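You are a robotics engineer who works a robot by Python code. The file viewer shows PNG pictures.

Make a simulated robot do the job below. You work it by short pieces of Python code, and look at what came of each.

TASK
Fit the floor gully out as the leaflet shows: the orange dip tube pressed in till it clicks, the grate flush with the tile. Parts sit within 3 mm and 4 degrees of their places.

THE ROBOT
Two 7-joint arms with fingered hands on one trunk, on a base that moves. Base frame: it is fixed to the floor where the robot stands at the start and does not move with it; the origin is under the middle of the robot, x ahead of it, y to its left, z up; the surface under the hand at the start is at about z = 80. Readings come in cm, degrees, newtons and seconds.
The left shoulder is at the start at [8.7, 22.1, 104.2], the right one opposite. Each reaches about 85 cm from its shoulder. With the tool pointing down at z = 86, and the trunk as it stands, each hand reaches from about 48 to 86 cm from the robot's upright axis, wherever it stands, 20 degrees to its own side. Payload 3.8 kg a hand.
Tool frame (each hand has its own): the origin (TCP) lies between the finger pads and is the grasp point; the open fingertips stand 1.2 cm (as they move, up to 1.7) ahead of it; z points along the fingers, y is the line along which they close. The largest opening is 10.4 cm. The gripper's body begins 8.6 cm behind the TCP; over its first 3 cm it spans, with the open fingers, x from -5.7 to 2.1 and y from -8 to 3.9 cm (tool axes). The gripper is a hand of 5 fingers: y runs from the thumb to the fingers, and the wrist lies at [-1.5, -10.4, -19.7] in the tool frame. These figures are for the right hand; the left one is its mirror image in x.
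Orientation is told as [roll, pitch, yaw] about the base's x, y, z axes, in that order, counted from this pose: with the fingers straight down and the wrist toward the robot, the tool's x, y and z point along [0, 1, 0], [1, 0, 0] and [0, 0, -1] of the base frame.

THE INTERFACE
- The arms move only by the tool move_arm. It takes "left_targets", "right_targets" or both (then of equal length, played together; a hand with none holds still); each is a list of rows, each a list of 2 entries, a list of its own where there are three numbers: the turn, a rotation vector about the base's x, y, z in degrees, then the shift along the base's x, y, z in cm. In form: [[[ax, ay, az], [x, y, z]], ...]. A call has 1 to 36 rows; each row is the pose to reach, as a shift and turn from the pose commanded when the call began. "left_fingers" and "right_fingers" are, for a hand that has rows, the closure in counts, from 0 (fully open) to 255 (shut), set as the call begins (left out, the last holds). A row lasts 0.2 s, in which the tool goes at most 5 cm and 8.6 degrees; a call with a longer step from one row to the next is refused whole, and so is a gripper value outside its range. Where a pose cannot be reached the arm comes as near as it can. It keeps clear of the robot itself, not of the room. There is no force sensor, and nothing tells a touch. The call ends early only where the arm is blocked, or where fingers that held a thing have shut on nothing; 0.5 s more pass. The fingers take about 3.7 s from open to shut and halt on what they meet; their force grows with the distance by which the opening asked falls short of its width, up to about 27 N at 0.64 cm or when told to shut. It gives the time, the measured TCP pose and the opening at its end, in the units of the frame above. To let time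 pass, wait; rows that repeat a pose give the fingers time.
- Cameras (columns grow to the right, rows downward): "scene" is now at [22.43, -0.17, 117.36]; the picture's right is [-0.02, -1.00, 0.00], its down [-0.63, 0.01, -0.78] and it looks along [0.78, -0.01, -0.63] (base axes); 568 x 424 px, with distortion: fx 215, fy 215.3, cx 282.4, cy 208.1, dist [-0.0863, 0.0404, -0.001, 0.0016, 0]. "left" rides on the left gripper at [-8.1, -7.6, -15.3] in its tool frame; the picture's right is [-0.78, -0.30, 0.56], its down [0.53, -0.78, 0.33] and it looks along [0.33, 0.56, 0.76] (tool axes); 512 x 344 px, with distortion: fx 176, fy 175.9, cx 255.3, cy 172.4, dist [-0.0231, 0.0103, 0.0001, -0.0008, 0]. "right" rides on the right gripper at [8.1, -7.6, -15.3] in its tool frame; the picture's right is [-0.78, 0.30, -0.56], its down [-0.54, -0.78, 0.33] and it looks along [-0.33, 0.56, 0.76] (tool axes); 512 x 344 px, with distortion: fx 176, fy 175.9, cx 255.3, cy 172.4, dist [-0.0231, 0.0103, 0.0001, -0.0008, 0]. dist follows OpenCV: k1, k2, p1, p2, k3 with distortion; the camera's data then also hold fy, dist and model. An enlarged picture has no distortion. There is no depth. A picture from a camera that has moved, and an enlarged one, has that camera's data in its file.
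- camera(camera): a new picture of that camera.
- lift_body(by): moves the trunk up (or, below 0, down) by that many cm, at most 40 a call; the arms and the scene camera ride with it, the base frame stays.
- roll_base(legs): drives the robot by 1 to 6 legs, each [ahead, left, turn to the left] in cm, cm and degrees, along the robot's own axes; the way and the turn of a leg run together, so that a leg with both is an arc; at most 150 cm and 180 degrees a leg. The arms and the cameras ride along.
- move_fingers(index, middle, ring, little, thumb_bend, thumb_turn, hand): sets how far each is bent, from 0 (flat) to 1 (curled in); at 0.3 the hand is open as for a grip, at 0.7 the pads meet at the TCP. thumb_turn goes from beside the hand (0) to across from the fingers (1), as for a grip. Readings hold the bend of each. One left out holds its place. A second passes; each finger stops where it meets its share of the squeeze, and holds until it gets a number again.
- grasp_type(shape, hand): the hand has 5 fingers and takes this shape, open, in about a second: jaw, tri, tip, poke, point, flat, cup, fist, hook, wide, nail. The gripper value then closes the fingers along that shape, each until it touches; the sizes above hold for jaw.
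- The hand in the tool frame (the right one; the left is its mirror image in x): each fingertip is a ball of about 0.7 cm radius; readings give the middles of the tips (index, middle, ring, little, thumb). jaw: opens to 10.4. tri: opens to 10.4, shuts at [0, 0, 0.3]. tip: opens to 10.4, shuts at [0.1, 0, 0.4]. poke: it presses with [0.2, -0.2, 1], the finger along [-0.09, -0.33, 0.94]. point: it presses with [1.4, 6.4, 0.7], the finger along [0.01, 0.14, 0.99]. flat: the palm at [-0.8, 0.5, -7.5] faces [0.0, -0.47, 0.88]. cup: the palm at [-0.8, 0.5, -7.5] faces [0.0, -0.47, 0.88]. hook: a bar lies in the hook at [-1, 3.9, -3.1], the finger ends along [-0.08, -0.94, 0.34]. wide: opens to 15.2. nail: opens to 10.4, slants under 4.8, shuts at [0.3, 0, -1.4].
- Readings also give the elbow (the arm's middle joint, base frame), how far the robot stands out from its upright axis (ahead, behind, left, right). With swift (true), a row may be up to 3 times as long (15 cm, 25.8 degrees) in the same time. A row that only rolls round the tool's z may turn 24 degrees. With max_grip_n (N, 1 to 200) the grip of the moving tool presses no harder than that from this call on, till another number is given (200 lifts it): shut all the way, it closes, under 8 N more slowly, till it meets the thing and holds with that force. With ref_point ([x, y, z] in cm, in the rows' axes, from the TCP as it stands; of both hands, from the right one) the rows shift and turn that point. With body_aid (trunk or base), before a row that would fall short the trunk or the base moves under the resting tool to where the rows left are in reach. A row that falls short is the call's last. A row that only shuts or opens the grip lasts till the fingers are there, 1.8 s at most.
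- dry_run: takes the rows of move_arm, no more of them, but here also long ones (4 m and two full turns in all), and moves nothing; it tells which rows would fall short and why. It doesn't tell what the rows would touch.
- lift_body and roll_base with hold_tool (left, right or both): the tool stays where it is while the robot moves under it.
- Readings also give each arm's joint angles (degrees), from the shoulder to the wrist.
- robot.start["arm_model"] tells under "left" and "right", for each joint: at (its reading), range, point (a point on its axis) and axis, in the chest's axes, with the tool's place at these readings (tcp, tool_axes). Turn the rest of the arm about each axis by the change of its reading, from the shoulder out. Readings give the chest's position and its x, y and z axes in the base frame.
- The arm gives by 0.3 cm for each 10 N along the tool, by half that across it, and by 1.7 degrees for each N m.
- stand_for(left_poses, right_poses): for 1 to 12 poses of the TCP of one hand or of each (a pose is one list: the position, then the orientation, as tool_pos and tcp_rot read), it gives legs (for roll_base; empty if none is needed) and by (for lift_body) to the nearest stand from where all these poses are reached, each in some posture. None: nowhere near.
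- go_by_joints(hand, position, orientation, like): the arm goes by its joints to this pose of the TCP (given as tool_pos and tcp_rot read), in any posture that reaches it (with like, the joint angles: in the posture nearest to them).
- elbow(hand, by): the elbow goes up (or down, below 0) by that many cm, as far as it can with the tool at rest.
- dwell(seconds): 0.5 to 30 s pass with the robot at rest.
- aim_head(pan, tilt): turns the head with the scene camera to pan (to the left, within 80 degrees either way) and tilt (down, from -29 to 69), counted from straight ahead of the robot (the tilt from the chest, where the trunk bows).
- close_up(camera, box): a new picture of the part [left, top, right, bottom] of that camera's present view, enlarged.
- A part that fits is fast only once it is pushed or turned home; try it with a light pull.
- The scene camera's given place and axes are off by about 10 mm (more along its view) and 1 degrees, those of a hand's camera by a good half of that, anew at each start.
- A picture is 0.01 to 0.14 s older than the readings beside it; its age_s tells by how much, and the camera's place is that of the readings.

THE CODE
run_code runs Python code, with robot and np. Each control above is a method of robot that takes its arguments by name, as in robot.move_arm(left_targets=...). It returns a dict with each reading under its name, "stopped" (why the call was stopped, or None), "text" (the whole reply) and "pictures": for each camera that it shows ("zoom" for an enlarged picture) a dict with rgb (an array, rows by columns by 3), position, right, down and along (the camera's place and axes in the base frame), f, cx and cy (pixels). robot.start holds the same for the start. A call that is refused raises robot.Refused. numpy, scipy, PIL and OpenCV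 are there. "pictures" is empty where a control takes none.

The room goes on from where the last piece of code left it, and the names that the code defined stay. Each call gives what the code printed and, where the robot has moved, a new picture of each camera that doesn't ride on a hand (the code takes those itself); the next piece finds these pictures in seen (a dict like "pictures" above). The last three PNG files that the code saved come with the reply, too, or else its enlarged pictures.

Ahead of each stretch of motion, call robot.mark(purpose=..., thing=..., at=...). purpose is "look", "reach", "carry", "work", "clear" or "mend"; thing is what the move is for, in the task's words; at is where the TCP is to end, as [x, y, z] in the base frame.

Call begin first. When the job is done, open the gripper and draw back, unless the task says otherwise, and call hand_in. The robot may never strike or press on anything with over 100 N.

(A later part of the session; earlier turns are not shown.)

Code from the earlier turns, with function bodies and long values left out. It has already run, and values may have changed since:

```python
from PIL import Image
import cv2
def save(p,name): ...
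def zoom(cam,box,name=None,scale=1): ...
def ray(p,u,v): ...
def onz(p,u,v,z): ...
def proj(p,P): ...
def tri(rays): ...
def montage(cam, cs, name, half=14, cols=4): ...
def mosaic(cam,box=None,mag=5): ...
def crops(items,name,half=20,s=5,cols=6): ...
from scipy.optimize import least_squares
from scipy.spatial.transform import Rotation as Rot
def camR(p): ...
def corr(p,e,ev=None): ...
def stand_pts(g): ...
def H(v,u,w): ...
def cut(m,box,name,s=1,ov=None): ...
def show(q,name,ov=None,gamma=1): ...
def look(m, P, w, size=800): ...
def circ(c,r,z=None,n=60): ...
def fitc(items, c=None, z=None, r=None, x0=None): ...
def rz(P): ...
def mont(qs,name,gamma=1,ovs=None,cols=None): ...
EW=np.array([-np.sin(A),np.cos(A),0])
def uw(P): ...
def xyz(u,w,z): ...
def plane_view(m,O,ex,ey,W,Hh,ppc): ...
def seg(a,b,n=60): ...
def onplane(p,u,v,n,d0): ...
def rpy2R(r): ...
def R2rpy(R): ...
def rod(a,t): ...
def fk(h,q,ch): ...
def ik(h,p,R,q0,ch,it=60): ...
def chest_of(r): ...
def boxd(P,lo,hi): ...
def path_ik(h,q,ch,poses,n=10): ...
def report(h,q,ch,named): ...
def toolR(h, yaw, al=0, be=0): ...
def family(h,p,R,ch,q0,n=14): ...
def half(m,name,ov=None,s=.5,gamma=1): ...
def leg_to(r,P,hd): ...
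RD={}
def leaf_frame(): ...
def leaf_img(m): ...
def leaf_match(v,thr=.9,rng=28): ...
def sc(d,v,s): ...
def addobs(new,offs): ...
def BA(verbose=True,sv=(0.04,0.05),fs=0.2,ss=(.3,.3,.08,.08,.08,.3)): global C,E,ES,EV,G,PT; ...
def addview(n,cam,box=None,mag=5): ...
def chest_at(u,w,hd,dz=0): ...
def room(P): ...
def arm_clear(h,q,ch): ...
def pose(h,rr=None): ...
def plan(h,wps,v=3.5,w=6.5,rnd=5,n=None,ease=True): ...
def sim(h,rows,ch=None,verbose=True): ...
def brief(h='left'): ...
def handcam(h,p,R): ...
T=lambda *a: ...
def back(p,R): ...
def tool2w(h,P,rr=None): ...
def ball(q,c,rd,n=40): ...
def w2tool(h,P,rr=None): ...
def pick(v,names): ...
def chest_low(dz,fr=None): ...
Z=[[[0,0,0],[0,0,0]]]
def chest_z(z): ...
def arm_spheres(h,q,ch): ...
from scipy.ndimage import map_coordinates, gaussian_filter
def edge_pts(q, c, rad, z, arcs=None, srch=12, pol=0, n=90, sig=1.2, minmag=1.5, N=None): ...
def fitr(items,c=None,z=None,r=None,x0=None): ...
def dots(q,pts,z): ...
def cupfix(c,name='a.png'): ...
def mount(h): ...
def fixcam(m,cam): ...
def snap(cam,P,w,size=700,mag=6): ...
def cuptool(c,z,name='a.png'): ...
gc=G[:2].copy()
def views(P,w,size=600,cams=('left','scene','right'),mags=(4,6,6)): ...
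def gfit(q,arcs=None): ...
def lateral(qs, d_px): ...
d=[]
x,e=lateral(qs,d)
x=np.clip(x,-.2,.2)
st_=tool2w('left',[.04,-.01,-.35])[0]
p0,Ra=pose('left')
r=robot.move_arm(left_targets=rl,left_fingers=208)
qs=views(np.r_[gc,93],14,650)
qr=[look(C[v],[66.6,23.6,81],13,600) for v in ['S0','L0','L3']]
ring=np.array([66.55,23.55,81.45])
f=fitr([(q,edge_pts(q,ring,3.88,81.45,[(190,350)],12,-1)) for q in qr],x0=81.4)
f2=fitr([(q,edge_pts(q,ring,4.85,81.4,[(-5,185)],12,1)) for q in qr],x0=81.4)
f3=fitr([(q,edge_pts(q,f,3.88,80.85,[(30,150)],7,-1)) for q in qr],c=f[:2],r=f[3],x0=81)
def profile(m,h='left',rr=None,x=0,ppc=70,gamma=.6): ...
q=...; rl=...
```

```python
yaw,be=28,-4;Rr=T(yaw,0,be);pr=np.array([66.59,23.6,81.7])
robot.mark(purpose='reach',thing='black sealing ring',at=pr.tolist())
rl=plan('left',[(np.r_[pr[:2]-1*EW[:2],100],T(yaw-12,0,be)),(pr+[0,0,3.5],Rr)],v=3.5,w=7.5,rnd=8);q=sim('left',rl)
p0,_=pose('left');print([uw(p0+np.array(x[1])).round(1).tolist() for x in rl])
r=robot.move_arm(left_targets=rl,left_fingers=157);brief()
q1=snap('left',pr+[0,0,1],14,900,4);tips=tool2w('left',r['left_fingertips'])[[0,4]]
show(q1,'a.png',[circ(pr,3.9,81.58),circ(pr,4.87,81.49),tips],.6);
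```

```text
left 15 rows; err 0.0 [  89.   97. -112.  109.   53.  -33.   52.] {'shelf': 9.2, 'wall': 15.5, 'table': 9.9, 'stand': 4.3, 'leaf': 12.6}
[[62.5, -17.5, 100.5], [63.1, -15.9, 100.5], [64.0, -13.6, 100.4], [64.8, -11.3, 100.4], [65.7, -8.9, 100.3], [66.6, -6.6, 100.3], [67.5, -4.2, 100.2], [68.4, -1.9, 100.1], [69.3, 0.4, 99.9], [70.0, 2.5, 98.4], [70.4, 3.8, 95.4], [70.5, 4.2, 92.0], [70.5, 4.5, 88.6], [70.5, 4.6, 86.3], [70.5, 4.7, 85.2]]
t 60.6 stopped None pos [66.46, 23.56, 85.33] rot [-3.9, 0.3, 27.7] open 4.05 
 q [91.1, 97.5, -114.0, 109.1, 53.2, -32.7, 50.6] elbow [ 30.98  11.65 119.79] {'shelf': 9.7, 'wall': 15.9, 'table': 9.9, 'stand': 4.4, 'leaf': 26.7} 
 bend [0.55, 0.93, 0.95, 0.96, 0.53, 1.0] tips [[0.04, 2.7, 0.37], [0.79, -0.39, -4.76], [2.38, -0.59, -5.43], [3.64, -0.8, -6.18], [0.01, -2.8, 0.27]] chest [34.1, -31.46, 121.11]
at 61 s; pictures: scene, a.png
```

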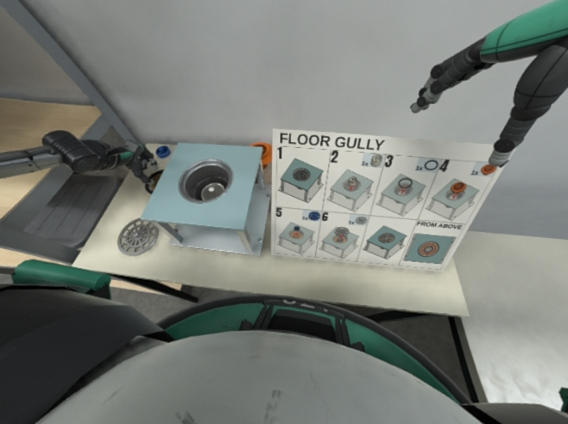

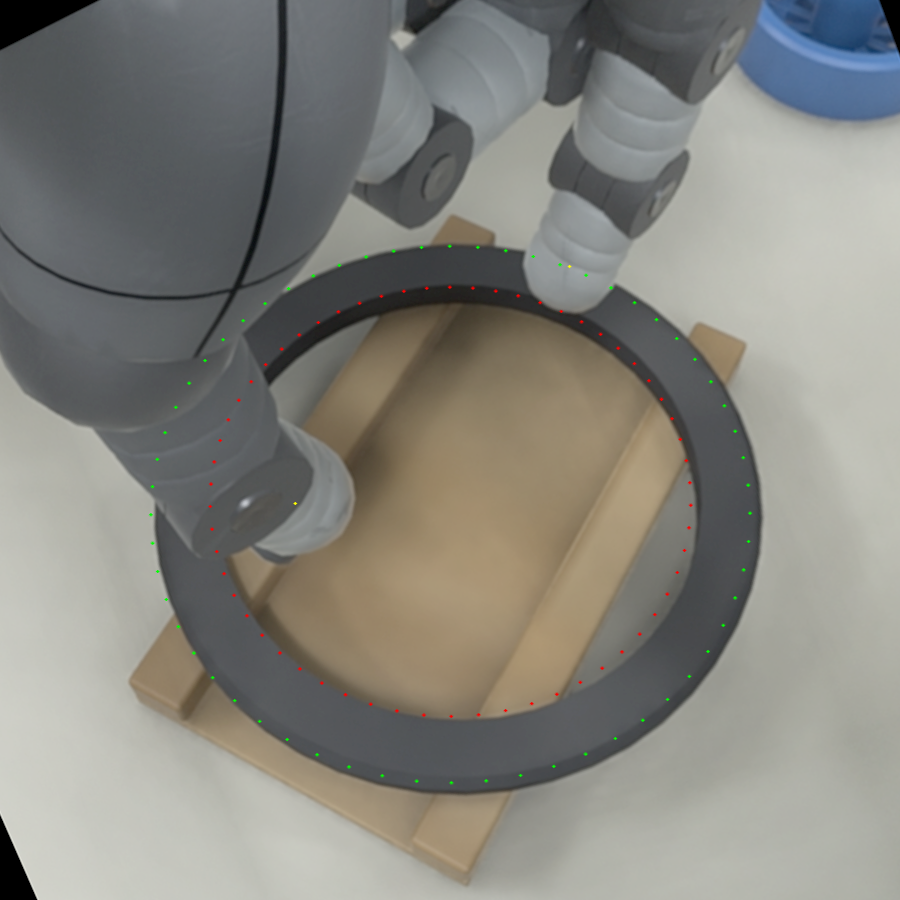

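```python
def ringfit(q,c,z,srch=14):
    arcs=[(215,350)]
    f=fitr([(q,edge_pts(q,c,3.9,z,arcs,srch,-1,sig=1.5)+edge_pts(q,c,3.9,z,[(75,125)],srch,1,sig=1.5,minmag=.5))],z=z,r=3.9)
    f=fitr([(q,edge_pts(q,f,3.9,z,arcs,7,-1,sig=1.5)+edge_pts(q,f,3.9,z,[(20,40),(75,125)],7,1,sig=1.5,minmag=.5))],x0=z,r=3.9)
    print('ring',f,'in tool',w2tool('left',f[:3]));return f
f=ringfit(q1,pr,81.58)
p0,Ra=pose('left');tgt=np.r_[f[:2],(f[2]+81.58)/2]-Ra@[.02,-.05,.05];print(tgt)
rl=plan('left',[(tgt+[0,0,2],Ra),(tgt,Ra)],v=1.4,rnd=.8);sim('left',rl)
r=robot.move_arm(left_targets=rl);brief()
q1=snap('left',pr,13,900,4);tips=tool2w('left',r['left_fingertips'])[[0,4]];f=ringfit(q1,f,81.58)
show(q1,'a.png',[circ(f,3.9),tips],.6);
```

```text
ring [66.67 23.45 81.82  3.9   0.   41.  ] in tool [0.04 0.15 3.52]
[66.72 23.46 81.75]
left 5 rows; err 0.0 [  89.   93. -118.  105.   46.  -28.   59.] {'shelf': 8.3, 'wall': 15.7, 'table': 6.3, 'stand': 1.4, 'leaf': 26.5}
t 62.2 stopped None pos [66.73, 23.58, 81.47] rot [-3.9, 0.3, 27.7] open 4.05 
 q [88.0, 92.7, -117.3, 104.8, 46.1, -27.5, 59.1] elbow [ 33.21  11.18 119.29] {'shelf': 8.2, 'wall': 15.6, 'table': 6.2, 'stand': 1.4, 'leaf': 26.5} 
 bend [0.55, 0.93, 0.95, 0.96, 0.53, 1.0] tips [[0.04, 2.7, 0.37], [0.79, -0.39, -4.76], [2.51, -0.74, -5.44], [3.64, -0.8, -6.18], [0.01, -2.8, 0.27]] chest [34.11, -31.45, 121.11]
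ring [66.64 23.51 81.61  3.9   0.   30.  ] in tool [-0.03 -0.11 -0.14]
at 62 s; pictures: scene, a.png
```

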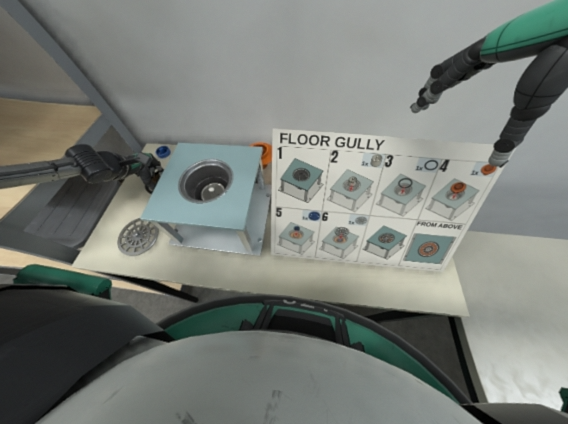

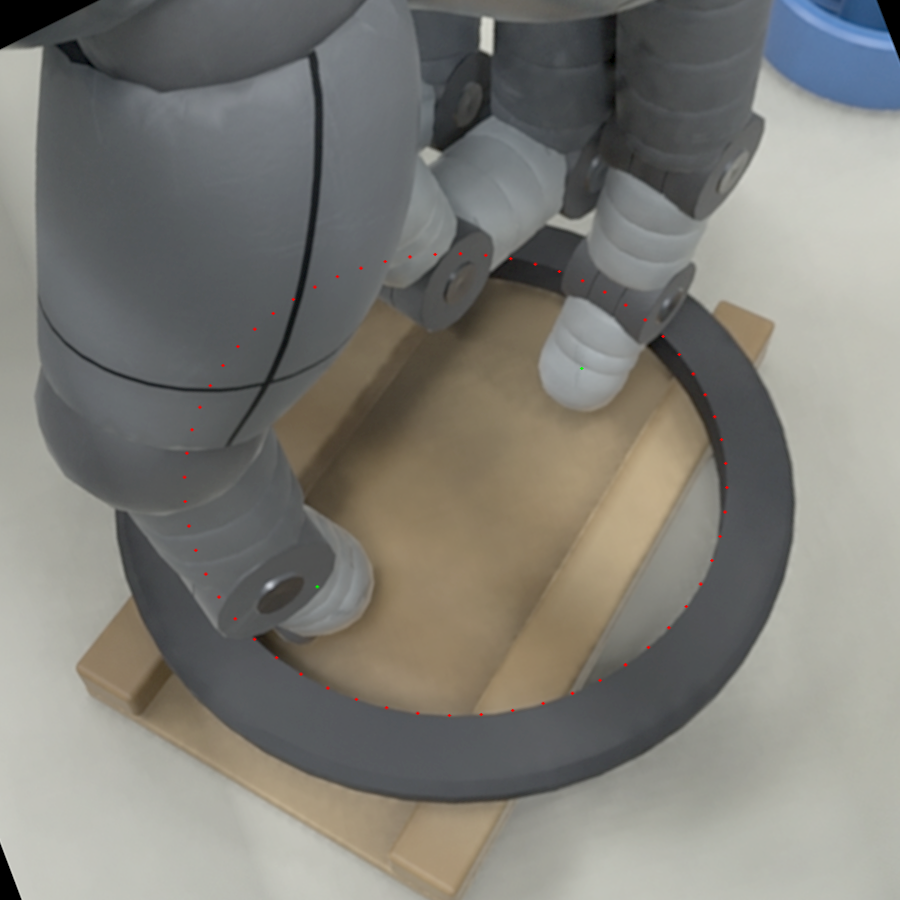

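```python
r=robot.move_arm(left_targets=Z,left_fingers=132);brief()
q1=snap('left',pr,13,900,4);tips=tool2w('left',r['left_fingertips'])[[0,4]];f=ringfit(q1,f,81.58)
show(q1,'a.png',[circ(f,3.9),tips],.6);
```

```text
t 64.2 stopped None pos [66.75, 23.52, 81.79] rot [-3.9, 0.1, 28.2] open 4.55 
 q [88.0, 92.9, -117.2, 105.1, 45.5, -27.8, 60.1] elbow [ 33.01  11.25 119.47] {'shelf': 8.3, 'wall': 15.7, 'table': 6.3, 'stand': 1.4, 'leaf': 26.5} 
 bend [0.52, 0.93, 0.95, 0.96, 0.53, 1.0] tips [[-0.11, 3.03, 0.4], [0.79, -0.39, -4.76], [2.45, -0.7, -5.52], [3.64, -0.8, -6.18], [0.02, -3.08, 0.3]] chest [34.08, -31.48, 121.11]
ring [66.81 23.48 81.71  3.9   0.01 37.  ] in tool [-0.06  0.03  0.09]
at 64 s; pictures: scene, a.png
```

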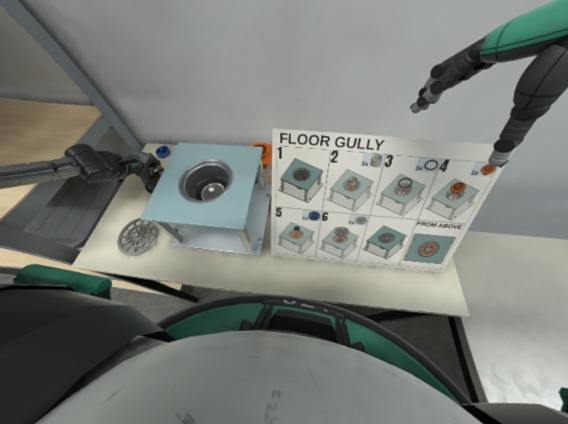

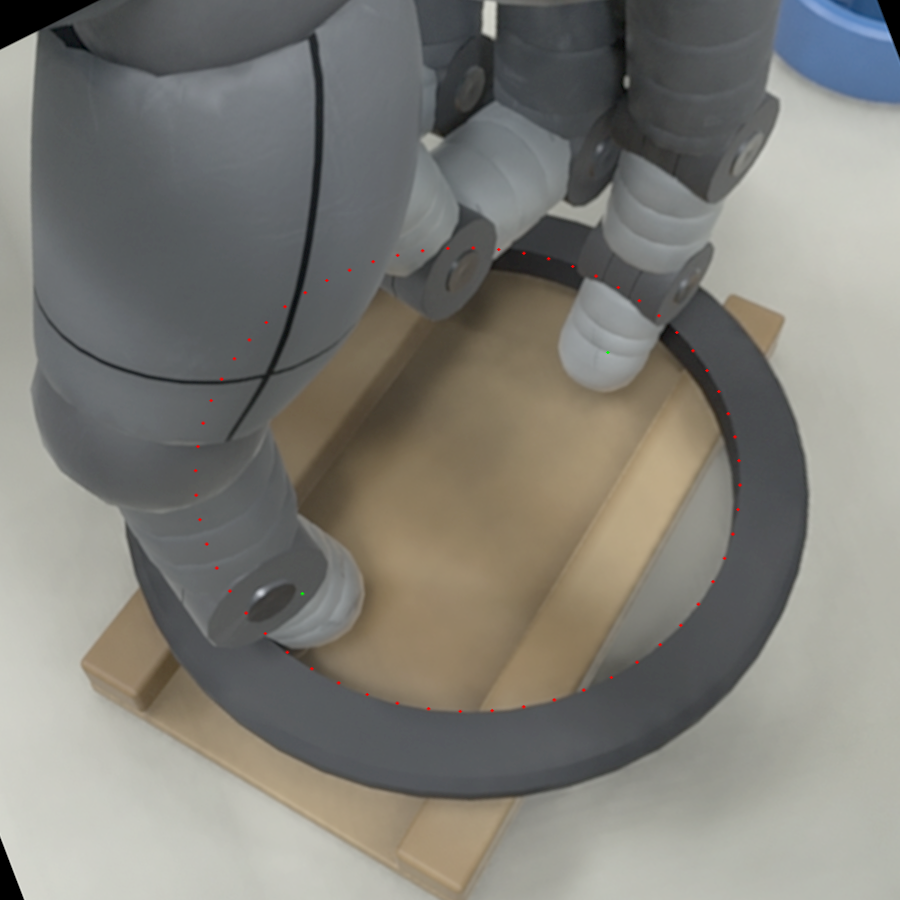

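```python
robot.mark(purpose='carry',thing='black sealing ring',at=[gc[0],gc[1],91.8])
p0,Ra=pose('left');qprev=q1
rl=plan('left',[(p0+[0,0,2.2],Ra)],v=1.2)
r=robot.move_arm(left_targets=rl);brief()
c=tool2w('left',[0,0,0])[0]
q1=snap('left',c,13,900,4);tips=tool2w('left',r['left_fingertips'])[[0,4]];f=ringfit(q1,c,c[2])
show(q1,'a.png',[circ(f,3.9),tips],.6);
```

```text
t 65.6 stopped None pos [66.88, 23.51, 83.82] rot [-4.0, 0.2, 28.3] open 4.94 
 q [88.9, 95.3, -114.5, 107.4, 49.8, -30.7, 55.1] elbow [ 31.98  11.7  119.63] {'shelf': 9.0, 'wall': 15.7, 'table': 8.4, 'stand': 3.0, 'leaf': 26.5} 
 bend [0.52, 0.93, 0.95, 0.96, 0.49, 1.0] tips [[0.01, 3.03, 0.32], [0.79, -0.39, -4.76], [2.51, -0.77, -5.54], [3.64, -0.8, -6.18], [0.01, -3.27, 0.3]] chest [34.11, -31.45, 121.11]
ring [66.78 23.41 83.72  3.9   0.   32.  ] in tool [-0.04 -0.13  0.1 ]
at 66 s; pictures: scene, a.png
```

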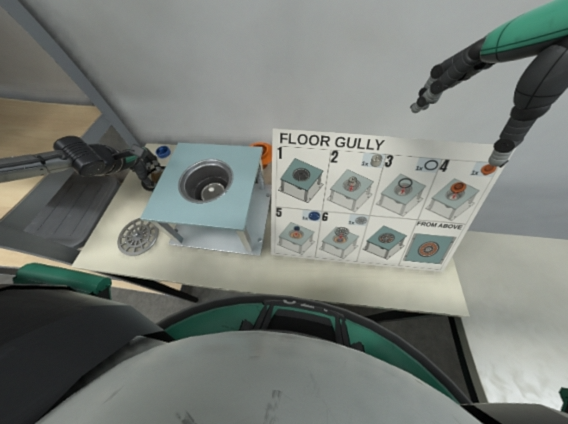

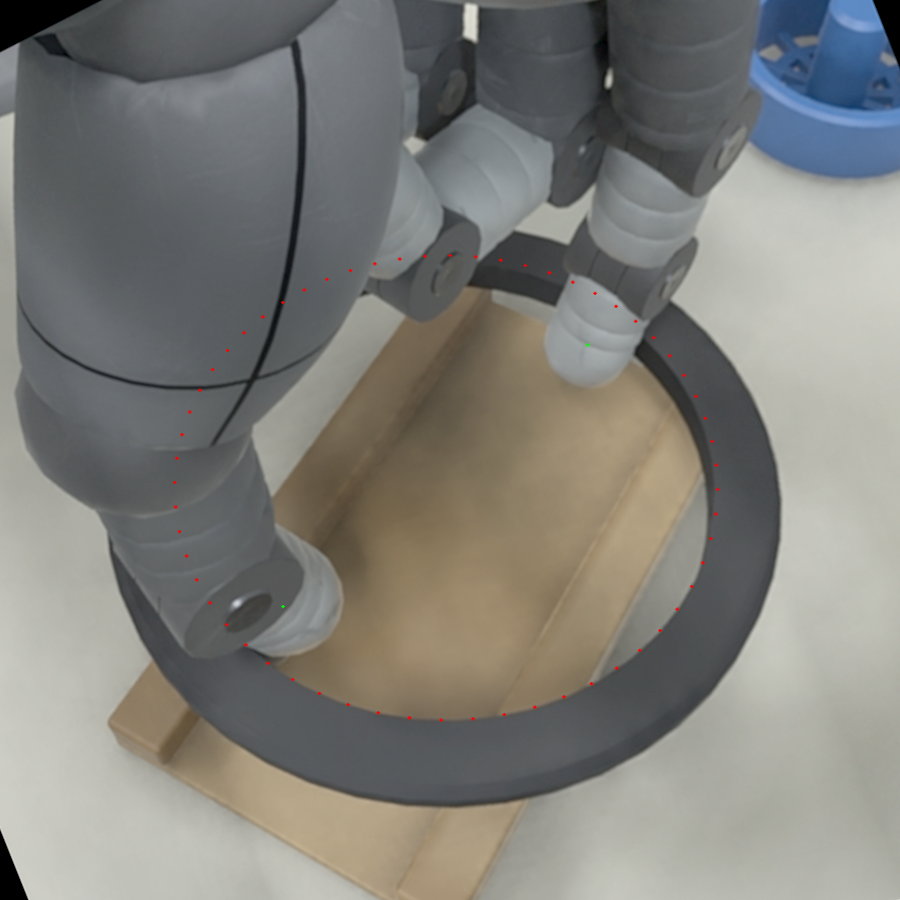

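```python
def circ3(c,tilt,rad,dz=0,n=90):
    Rm=Rot.from_rotvec([tilt[0],tilt[1],0],degrees=True);return np.array(c[:3])+Rm.apply(circ([0,0,dz],rad,None,n))
def edges3(q,P,arcs,srch,pol,sig=1.5,minmag=.4):
    g=q.setdefault('g%g'%sig,None)
    if g is None: g=q['g%g'%sig]=gaussian_filter(q['rgb'].astype(float),(sig,sig,0))
    uv=proj(q,P);cc=proj(q,P.mean(0))[0];out=[]
    tg=np.roll(uv,-1,0)-np.roll(uv,1,0);nr=np.c_[tg[:,1],-tg[:,0]];nr/=np.linalg.norm(nr,axis=1)[:,None];nr*=np.sign(((uv-cc)*nr).sum(1))[:,None]
    for p,nv in zip(uv,nr):
        ang=np.degrees(np.arctan2(cc[1]-p[1],p[0]-cc[0]))
        if arcs and not any((ang-a)%360<=(b-a) for a,b in arcs): continue
        s=np.arange(-srch,srch+.01,.25);xy=p+np.outer(s,nv)
        if xy.min()<1 or xy[:,0].max()>g.shape[1]-2 or xy[:,1].max()>g.shape[0]-2: continue
        pr=np.stack([map_coordinates(g[...,k],[xy[:,1],xy[:,0]],order=1) for k in range(3)],1);d=gaussian_filter(np.gradient(pr,.25,axis=0),(2,0))
        m=np.linalg.norm(d,axis=1)/1.7 if pol==0 else pol*d.mean(1);i=np.argmax(m)
        if m[i]>minmag and 0<i<len(s)-1: out.append(tuple(xy[i]))
    return out
def fit3(specs,c0,srchs=(14,8,5),t0=(0,0),free_tilt=True):
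    # specs: (view, radius, dz, arcs, polarity)
    x=np.r_[c0[:3],t0].astype(float)
    for sr in srchs:
        data=[]
        for q,rad,dz,arcs,pol in specs:
            pts=edges3(q,circ3(x[:3],x[3:],rad,dz),arcs,sr,pol)
            if pts: data.append((np.array(q['position']),np.array([ray(q,*p)[1] for p in pts]),rad,dz))
        def res(x):
            nv=Rot.from_rotvec([x[3],x[4],0],degrees=True).apply([0,0,1]);o=[]
            for O,D,rad,dz in data:
                c=x[:3]+nv*dz;X=O+D*(((c-O)@nv)/(D@nv))[:,None];o.append(np.linalg.norm(X-c,axis=1)-rad)
            return np.r_[np.concatenate(o),x[3:]*(1e-4 if free_tilt else 10)]
        x=least_squares(res,x,loss='soft_l1',f_scale=.02).x
    e=np.abs(res(x));return x,round(float(np.median(e)),3),len(e)
def ringspec(q): return [(q,3.9,0,[(225,320)],-1),(q,3.9,0,[(25,42),(62,80)],1),(q,3.9,-.6,[(10,40),(62,80)],-1),(q,4.87,-.1,[(-10,40),(65,75)],1)]
x,e,n=fit3(ringspec(q1),f[:3],(20,10,6));print(x,e,n,w2tool('left',x[:3]))
x0_,e,n=fit3(ringspec(qprev),[66.8,23.48,81.7]);print(x0_,e,n)
q2=snap('scene',x[:3],16,900);mont([q1,q2],'a.png',.6,[circ3(x[:3],x[3:],3.9),circ3(x[:3],x[3:],3.9,-.6),circ3(x[:3],x[3:],4.87,-.1)])
```

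```text
[66.79 23.44 83.58 -0.56  1.1 ] 0.005 55 [-0.   -0.12  0.25]
[66.81 23.47 81.76  0.43  0.02] 0.006 54
at 66 s; pictures: a.png
```

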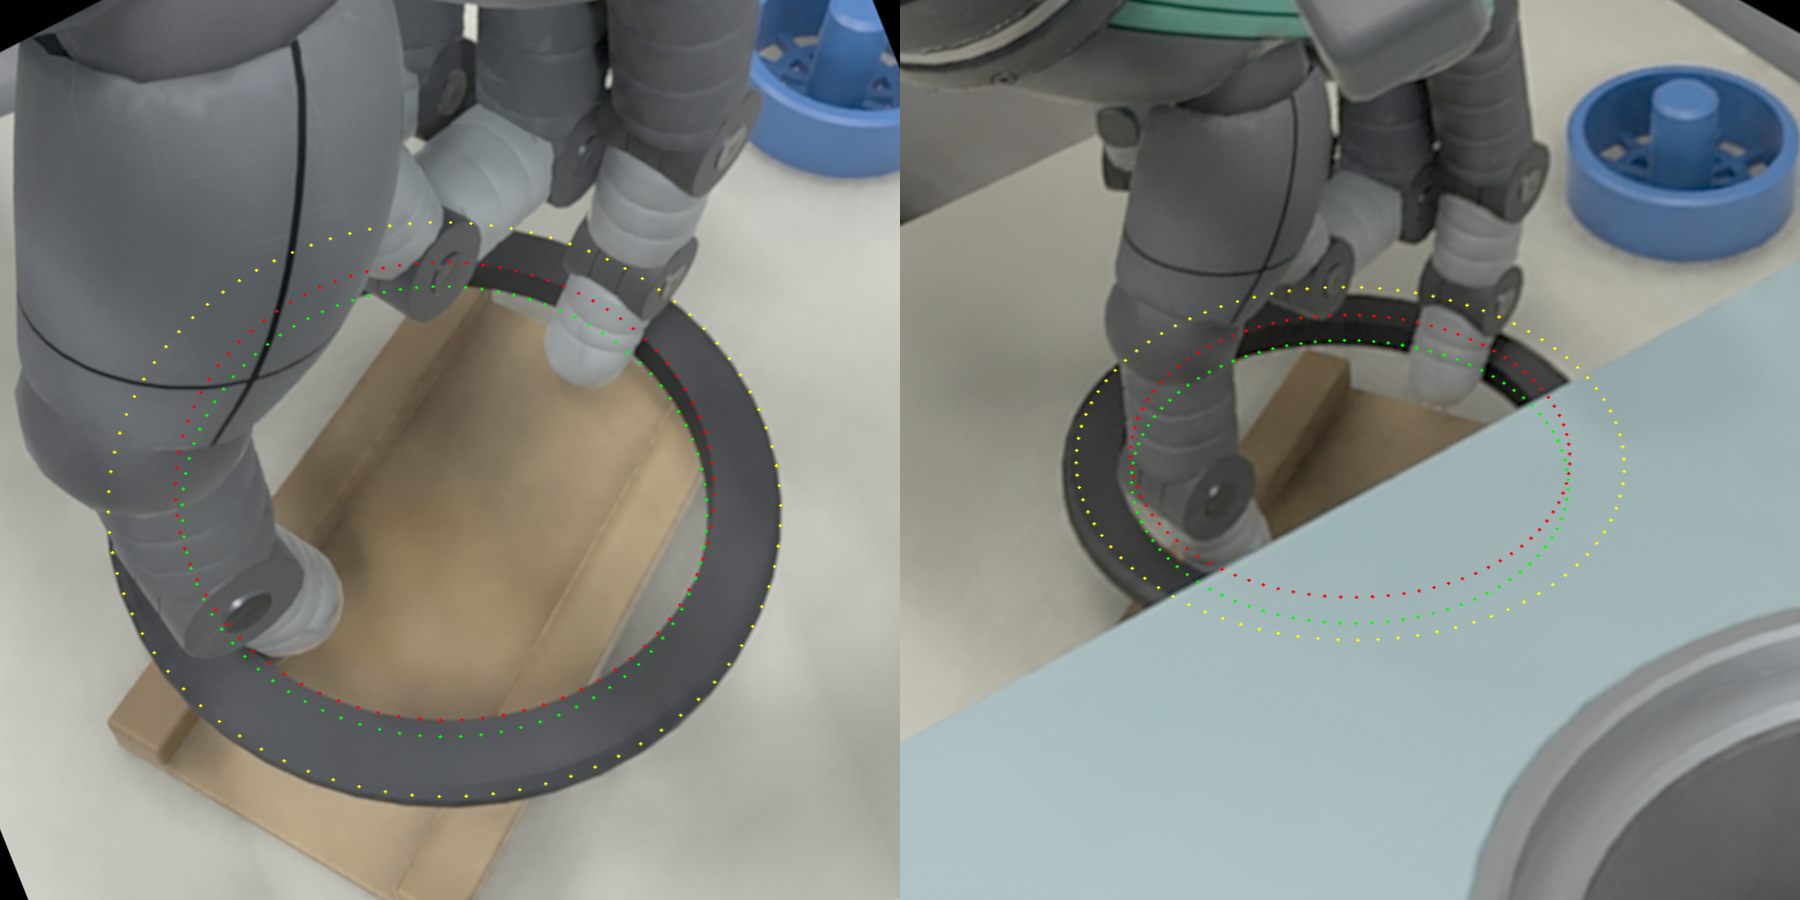

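```python
r=robot.dwell(seconds=2);brief()
q1=snap('left',c,13,900,4)
x,e,n=fit3(ringspec(q1),x[:3],(20,10,6));print(x,e,n,w2tool('left',x[:3]))
show(q1,'a.png',[circ3(x[:3],x[3:],3.9)],.6);
```

```text
t 67.6 stopped None pos [66.89, 23.51, 83.83] rot [-4.0, 0.1, 28.1] open 4.94 
 q [88.9, 95.2, -114.5, 107.4, 49.8, -30.7, 55.1] elbow [ 31.98  11.7  119.63] {'shelf': 8.9, 'wall': 15.6, 'table': 8.4, 'stand': 3.0, 'leaf': 26.4} 
 bend [0.5, 0.93, 0.95, 0.96, 0.51, 1.0] tips [[0.08, 3.14, 0.4], [0.74, -0.28, -4.72], [2.4, -0.69, -5.6], [3.64, -0.8, -6.18], [-0.11, -3.31, 0.3]] chest [34.11, -31.45, 121.11]
[67.21 23.55 82.65  1.21 -1.65] 0.02 26 [-0.04  0.31  1.19]
at 68 s; pictures: scene, a.png
```

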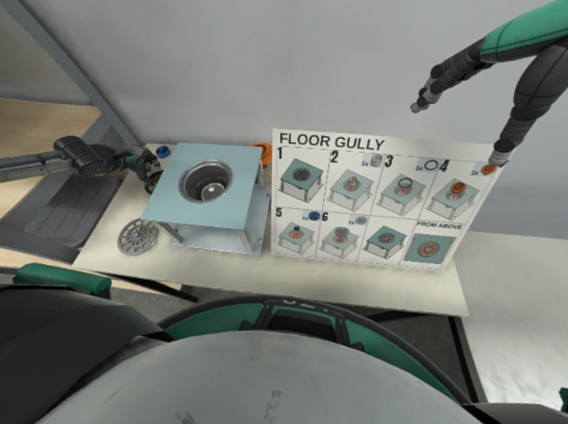

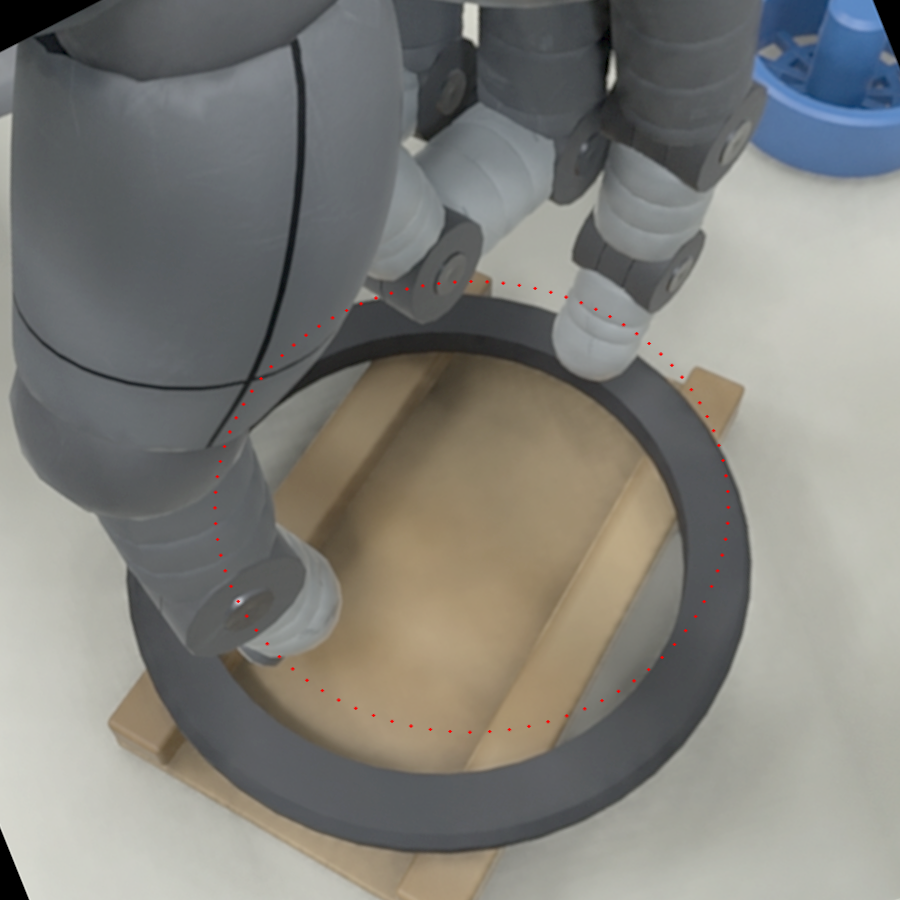

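```python
q=snap('scene',tool2w('right',[0,2,-3])[0],17);print(w2tool('right',q['position']),r['right_fingertips'])
def profile(m,h='left',rr=None,x=0,ppc=70,gamma=.6,y0=-7,y1=8,z0=-9,z1=2):
    p,R=pose(h,rr);img=plane_view(m,p+R@[x,y0-.5,z0-.5],R[:,1],R[:,2],y1-y0+1,z1-z0+1,ppc);img=np.ascontiguousarray((255*(img/255.)**gamma).astype(np.uint8))
    for y in range(y0,y1+1):
        for z in range(z0,z1+1):
            c=(int((y-y0+.5)*ppc),int((z-z0+.5)*ppc));cv2.circle(img,c,1 if y%5 and z else 2,(255,0,0),-1)
    for t in np.array((rr or r)[h+'_fingertips']):
        if abs(t[0]-x)<.5: cv2.circle(img,(int((t[1]-y0+.5)*ppc),int((t[2]-z0+.5)*ppc)),3,(0,255,0),-1)
    return img
Image.fromarray(np.hstack([profile(q['raw'],'right',x=xx,y0=0,y1=9) for xx in (.64,-1.1)])).save('a.png')
x,e,n=fit3(ringspec(q1)+[(q1,3.9,0,[(80,120)],1)],[66.75,23.45,81.65],(20,10,6));print(x,e,n)
```

```text
[ 29.72  -9.17 -18.54] [[0.64, 5.86, 0.33], [-1.1, 5.94, 0.36], [-2.84, 5.93, -0.07], [-4.26, 5.71, -1.86], [0.0, -5.9, 0.23]]
[66.85 23.52 81.49  1.32  1.97] 0.012 64
at 68 s; pictures: a.png
```

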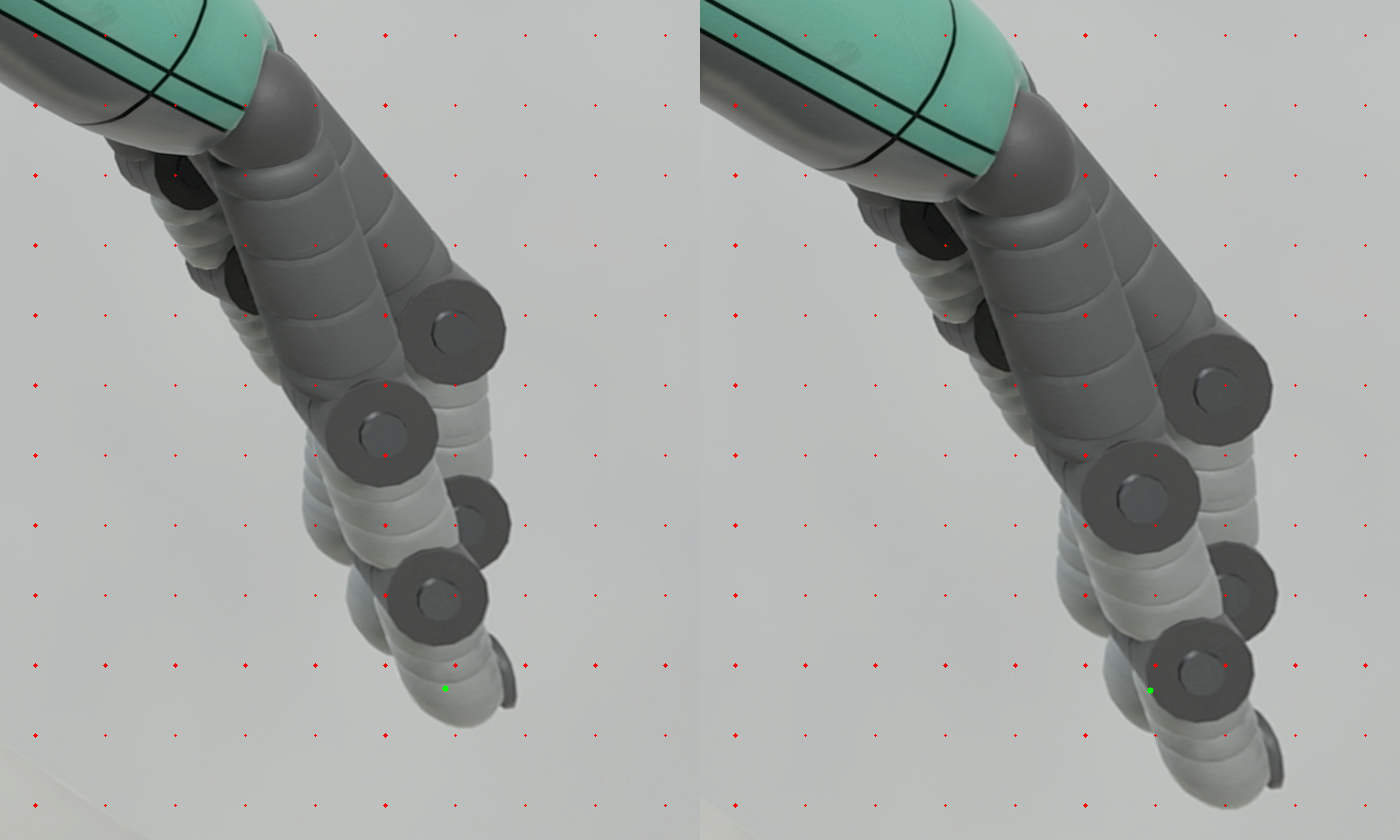

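```python
robot.mark(purpose='mend',thing='black sealing ring',at=[63.5,21.2,81.5])
r=robot.move_fingers(hand='left',index=.23,middle=.63,ring=1,little=1,thumb_bend=0,thumb_turn=0);brief()
q1=snap('left',[67,23.6,83],18,900,3);q2=snap('scene',[67,23.6,86],20,900)
tips=tool2w('left',r['left_fingertips']);mont([q1,q2],'a.png',.6,[tips])
```

```text
t 68.8 stopped None pos [66.89, 23.51, 83.82] rot [-4.0, 0.1, 28.1] open 8.07 
 q [88.9, 95.3, -114.5, 107.4, 49.8, -30.7, 55.1] elbow [ 31.98  11.7  119.63] {'shelf': 9.0, 'wall': 15.7, 'table': 8.4, 'stand': 3.0, 'leaf': 26.5} 
 bend [0.43, 0.89, 0.97, 0.98, 0.37, 0.97] tips [[-0.4, 4.18, 0.31], [1.01, -0.21, -4.06], [2.54, -0.84, -5.87], [3.57, -0.82, -6.43], [-0.28, -5.25, 0.22]] chest [34.11, -31.45, 121.11]
at 69 s; pictures: scene, a.png
```

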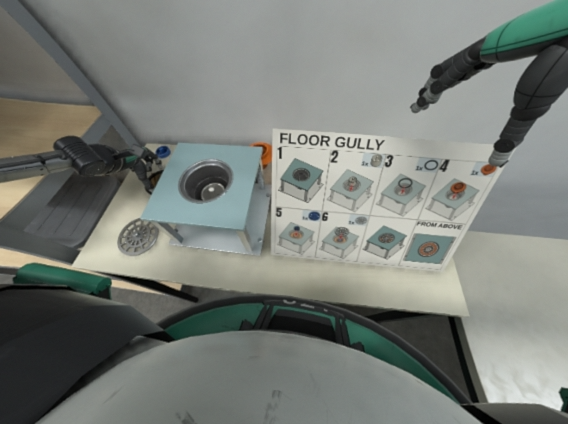

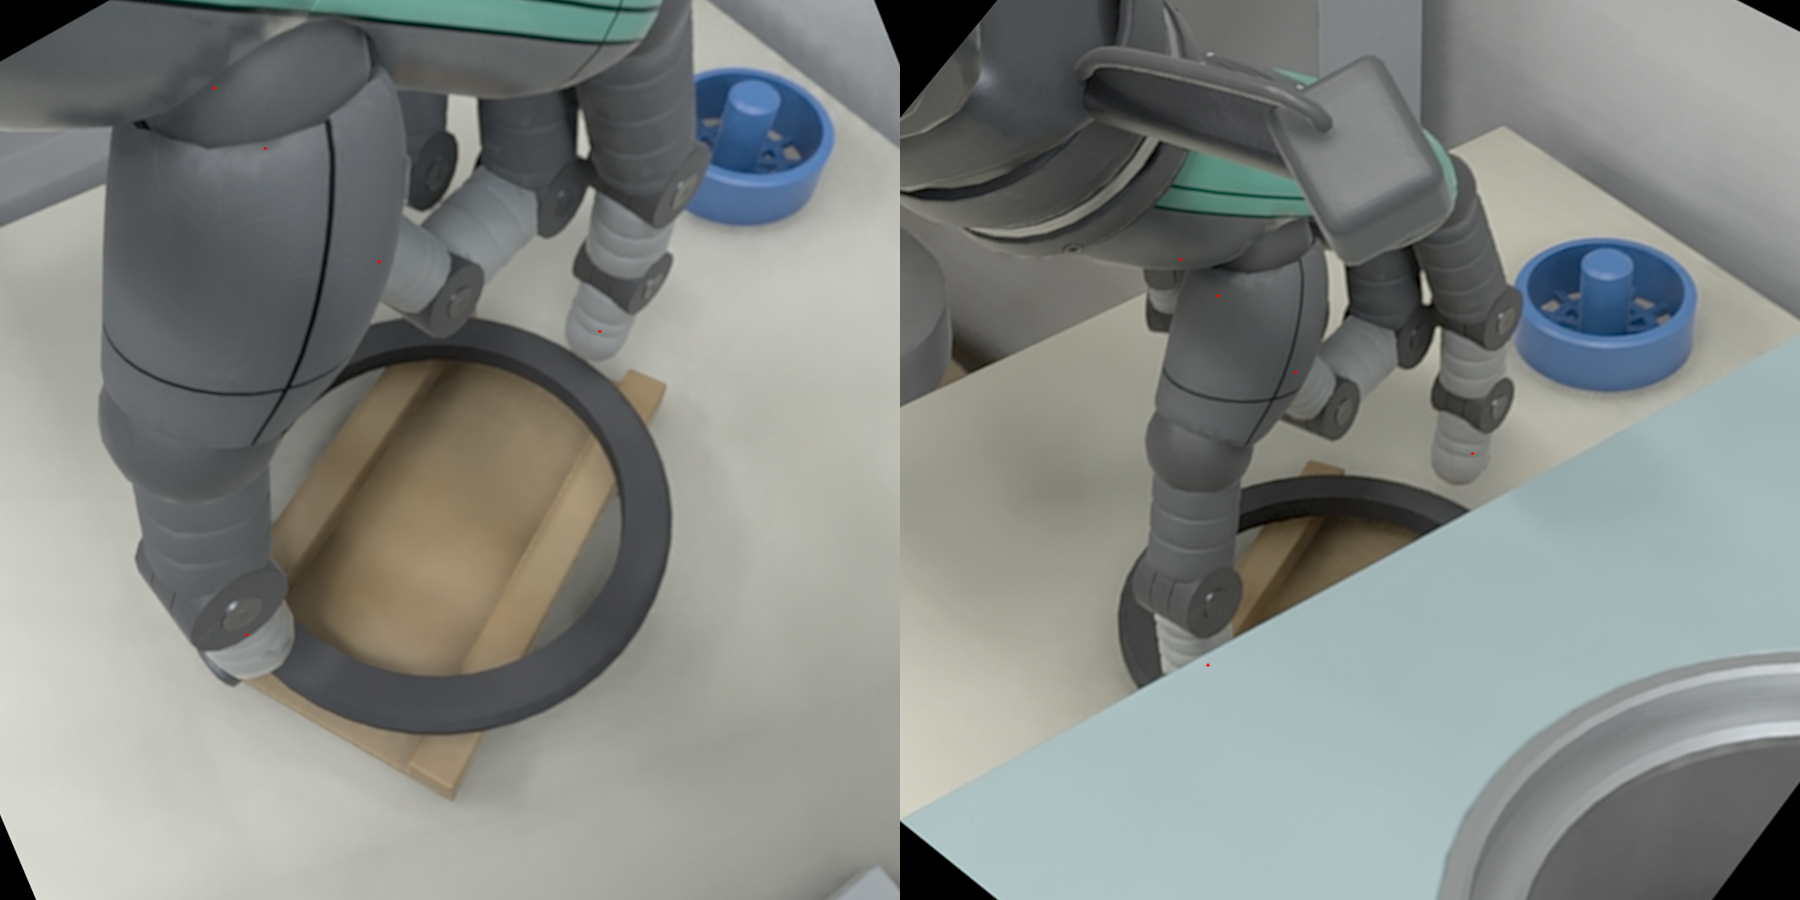

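```python
rc=np.array([66.8,23.5,81.25])
for o in [(40,2,-6),(40,2,-9),(40,6,-9),(38,6,-6)]:
    Rr=T(*o);report('left',r['left_joint angles'],chest_of(r),[(str(o),rc-Rr@[.2,3.8,.15],Rr)])
Rr=T(39,4,-8);pr=rc-Rr@[.2,3.8,.15]
rl=plan('left',[(pr+[0,0,2.6],Rr)],v=.6,w=1.5);sim('left',rl)
r=robot.move_arm(left_targets=rl,max_grip_n=8);brief()
```

```text
l (40, 2, -6) err 0.0 [  88.   97. -119.  114.   35.  -37.   80.] elbow [ 31.  12. 119.] {'table': 6.1, 'stand': 0.5}
  l (40, 2, -9) err 0.0 [  88.   98. -120.  113.   36.  -33.   80.] elbow [ 31.  12. 120.] {'table': 6.0, 'stand': 1.1}
  l (40, 6, -9) err 0.0 [  88.   97. -117.  112.   47.  -34.   70.] elbow [ 31.  12. 120.] {'table': 6.2, 'stand': 2.0}
  l (38, 6, -6) err 0.0 [  88.   96. -117.  112.   47.  -37.   68.] elbow [ 31.  12. 120.] {'table': 6.3, 'stand': 1.5}
left 10 rows; err 0.0 [  90.  100. -115.  115.   47.  -38.   68.] {'shelf': 9.0, 'wall': 15.8, 'table': 8.4, 'stand': 3.0, 'leaf': 25.4}
t 71.4 stopped None pos [63.83, 21.06, 84.27] rot [-8.1, 4.0, 38.5] open 13.08 
 q [88.6, 100.4, -114.0, 115.4, 47.3, -37.5, 67.9] elbow [ 29.36  11.49 119.74] {'shelf': 10.8, 'wall': 19.3, 'table': 8.7, 'stand': 3.8, 'leaf': 25.3} 
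 bend [0.27, 0.8, 1.0, 1.0, 0.03, 0.82] tips [[-0.74, 6.49, -0.1], [1.03, 0.33, -2.46], [2.49, -1.0, -6.16], [3.65, -0.96, -6.63], [-2.53, -7.84, -0.96]] chest [34.11, -31.45, 121.11]
at 71 s; pictures: scene
```

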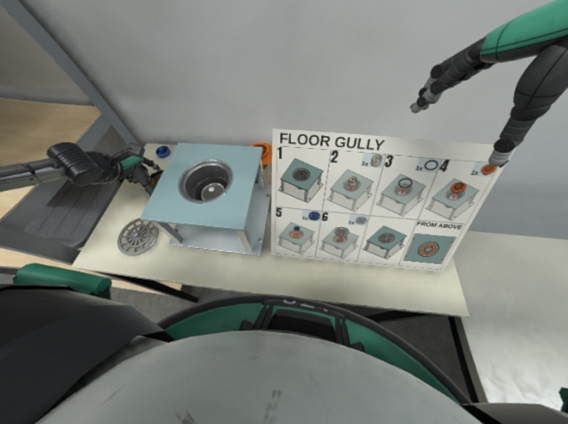

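```python
r=robot.move_fingers(hand='left',index=.25,middle=.63,ring=1,little=1,thumb_bend=0,thumb_turn=0);brief()
```

```text
t 72.7 stopped None pos [63.84, 21.05, 84.27] rot [-8.1, 4.1, 38.5] open 13.18 
 q [88.6, 100.4, -114.0, 115.3, 47.3, -37.5, 67.8] elbow [ 29.36  11.49 119.74] {'shelf': 10.8, 'wall': 19.3, 'table': 8.7, 'stand': 3.8, 'leaf': 25.4} 
 bend [0.26, 0.77, 1.0, 1.0, 0.03, 0.76] tips [[-0.65, 6.42, 0.18], [0.95, 0.42, -1.59], [2.49, -1.0, -6.16], [3.65, -0.96, -6.63], [-3.69, -7.94, -1.38]] chest [34.11, -31.45, 121.11]
at 73 s; pictures: scene
```

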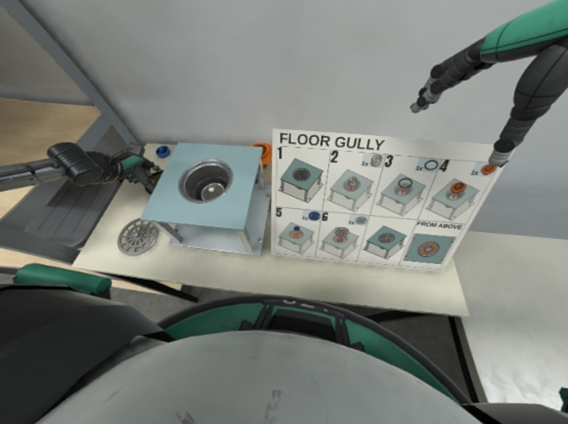

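```python
r=robot.move_fingers(hand='left',index=.18,thumb_turn=.45)
r=robot.dwell(seconds=3);brief();print(uw(tool2w('left',r['left_fingertips'])))
```

```text
t 77.1 stopped None pos [63.84, 21.05, 84.27] rot [-8.1, 4.1, 38.5] open 13.85 
 q [88.6, 100.4, -114.0, 115.3, 47.3, -37.5, 67.8] elbow [ 29.36  11.49 119.74] {'shelf': 10.8, 'wall': 19.3, 'table': 8.7, 'stand': 3.8, 'leaf': 25.4} 
 bend [0.26, 0.63, 1.0, 1.0, 0.07, 0.45] tips [[-0.7, 6.36, 0.11], [1.12, 1.61, 0.28], [2.49, -1.0, -6.16], [3.65, -0.96, -6.63], [-7.63, -6.97, -3.3]] chest [34.1, -31.45, 121.11]
[[73.28  4.78 83.81]
 [68.19  4.57 83.72]
 [65.32  5.82 90.07]
 [64.91  6.96 90.37]
 [63.78 -6.13 89.1 ]]
at 77 s; pictures: scene
```

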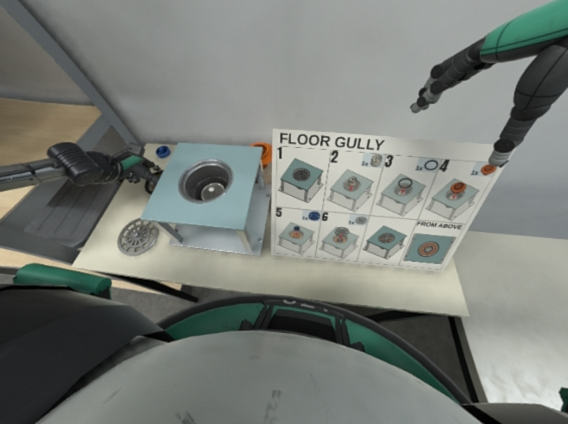

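```python
r=robot.move_fingers(hand='left',index=.15);brief();print(uw(tool2w('left',r['left_fingertips'])));print(r['text'][:300])
q1=snap('left',[67,23.6,83],16,900,4);q2=snap('scene',[66,22.6,86],20,900)
tips=tool2w('left',r['left_fingertips']);mont([q1,q2],'a.png',.6,[tips])
```

```text
t 78.0 stopped None pos [63.84, 21.05, 84.27] rot [-8.1, 4.1, 38.5] open 13.8 
 q [88.6, 100.4, -114.0, 115.3, 47.3, -37.5, 67.8] elbow [ 29.36  11.49 119.74] {'shelf': 10.8, 'wall': 19.3, 'table': 8.7, 'stand': 3.8, 'leaf': 25.4} 
 bend [0.26, 0.63, 1.0, 1.0, 0.11, 0.44] tips [[-0.7, 6.36, 0.11], [1.12, 1.61, 0.28], [2.49, -1.0, -6.16], [3.65, -0.96, -6.63], [-7.84, -6.84, -3.29]] chest [34.1, -31.45, 121.11]
[[73.28  4.78 83.81]
 [68.19  4.57 83.72]
 [65.32  5.82 90.07]
 [64.91  6.96 90.37]
 [63.98 -6.28 89.11]]
clock: 78.0
left_tool_pos: [63.84, 21.05, 84.27]
left_tcp_rot: [-8.1, 4.1, 38.5]
left_opening: 13.8
left_shape: fingers
left_bend: [0.26, 0.63, 1.0, 1.0, 0.11, 0.44]
left_fingertips: [[-0.7, 6.36, 0.11], [1.12, 1.61, 0.28], [2.49, -1.0, -6.16], [3.65, -0.96, -6.63], [-7.84, -6.84, -3.29]]
left_joint
at 78 s; pictures: scene, a.png
```

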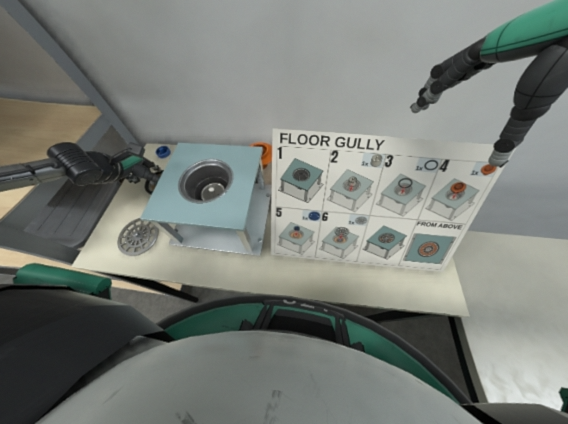

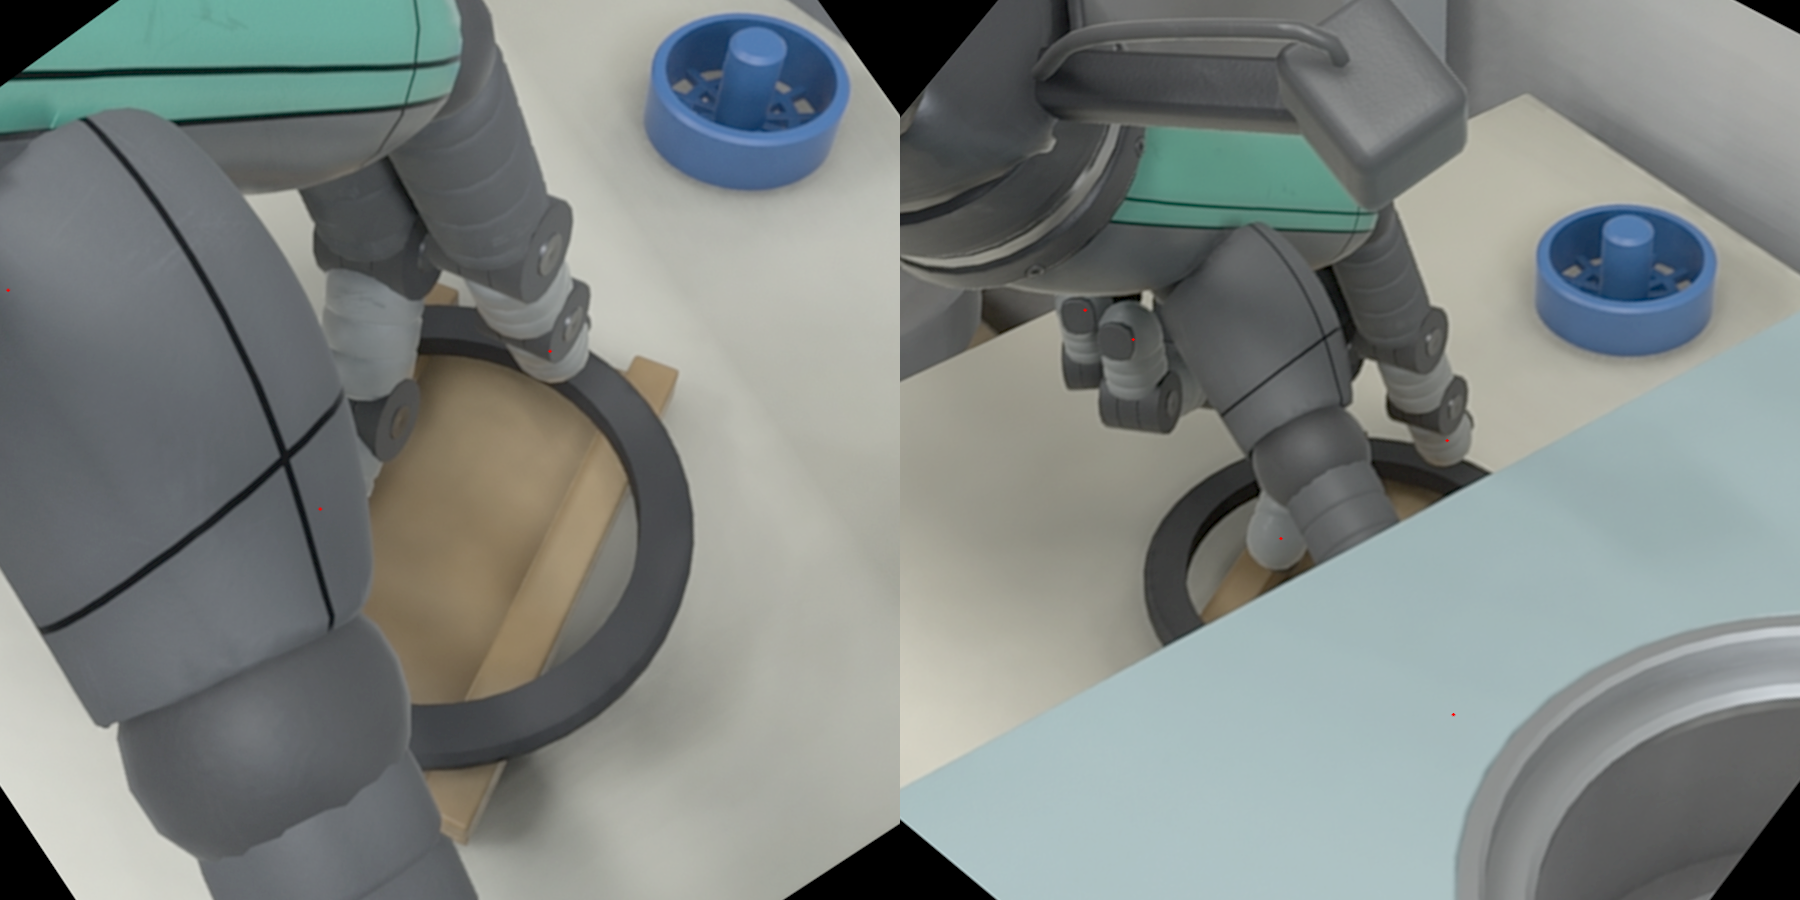

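```python
r=robot.move_fingers(hand='left',index=.05);brief();print(uw(tool2w('left',r['left_fingertips'])))
```

```text
t 78.9 stopped None pos [63.84, 21.05, 84.27] rot [-8.1, 4.1, 38.5] open 13.8 
 q [88.6, 100.4, -114.0, 115.3, 47.3, -37.5, 67.8] elbow [ 29.36  11.49 119.74] {'shelf': 10.8, 'wall': 19.3, 'table': 8.7, 'stand': 3.8, 'leaf': 25.4} 
 bend [0.26, 0.63, 1.0, 1.0, 0.1, 0.44] tips [[-0.78, 6.51, 0.08], [1.12, 1.61, 0.28], [2.49, -1.0, -6.16], [3.65, -0.96, -6.63], [-7.85, -6.79, -3.43]] chest [34.1, -31.45, 121.11]
[[73.45  4.77 83.84]
 [68.19  4.57 83.72]
 [65.32  5.82 90.07]
 [64.91  6.96 90.37]
 [64.03 -6.24 89.25]]
at 79 s; pictures: scene
```

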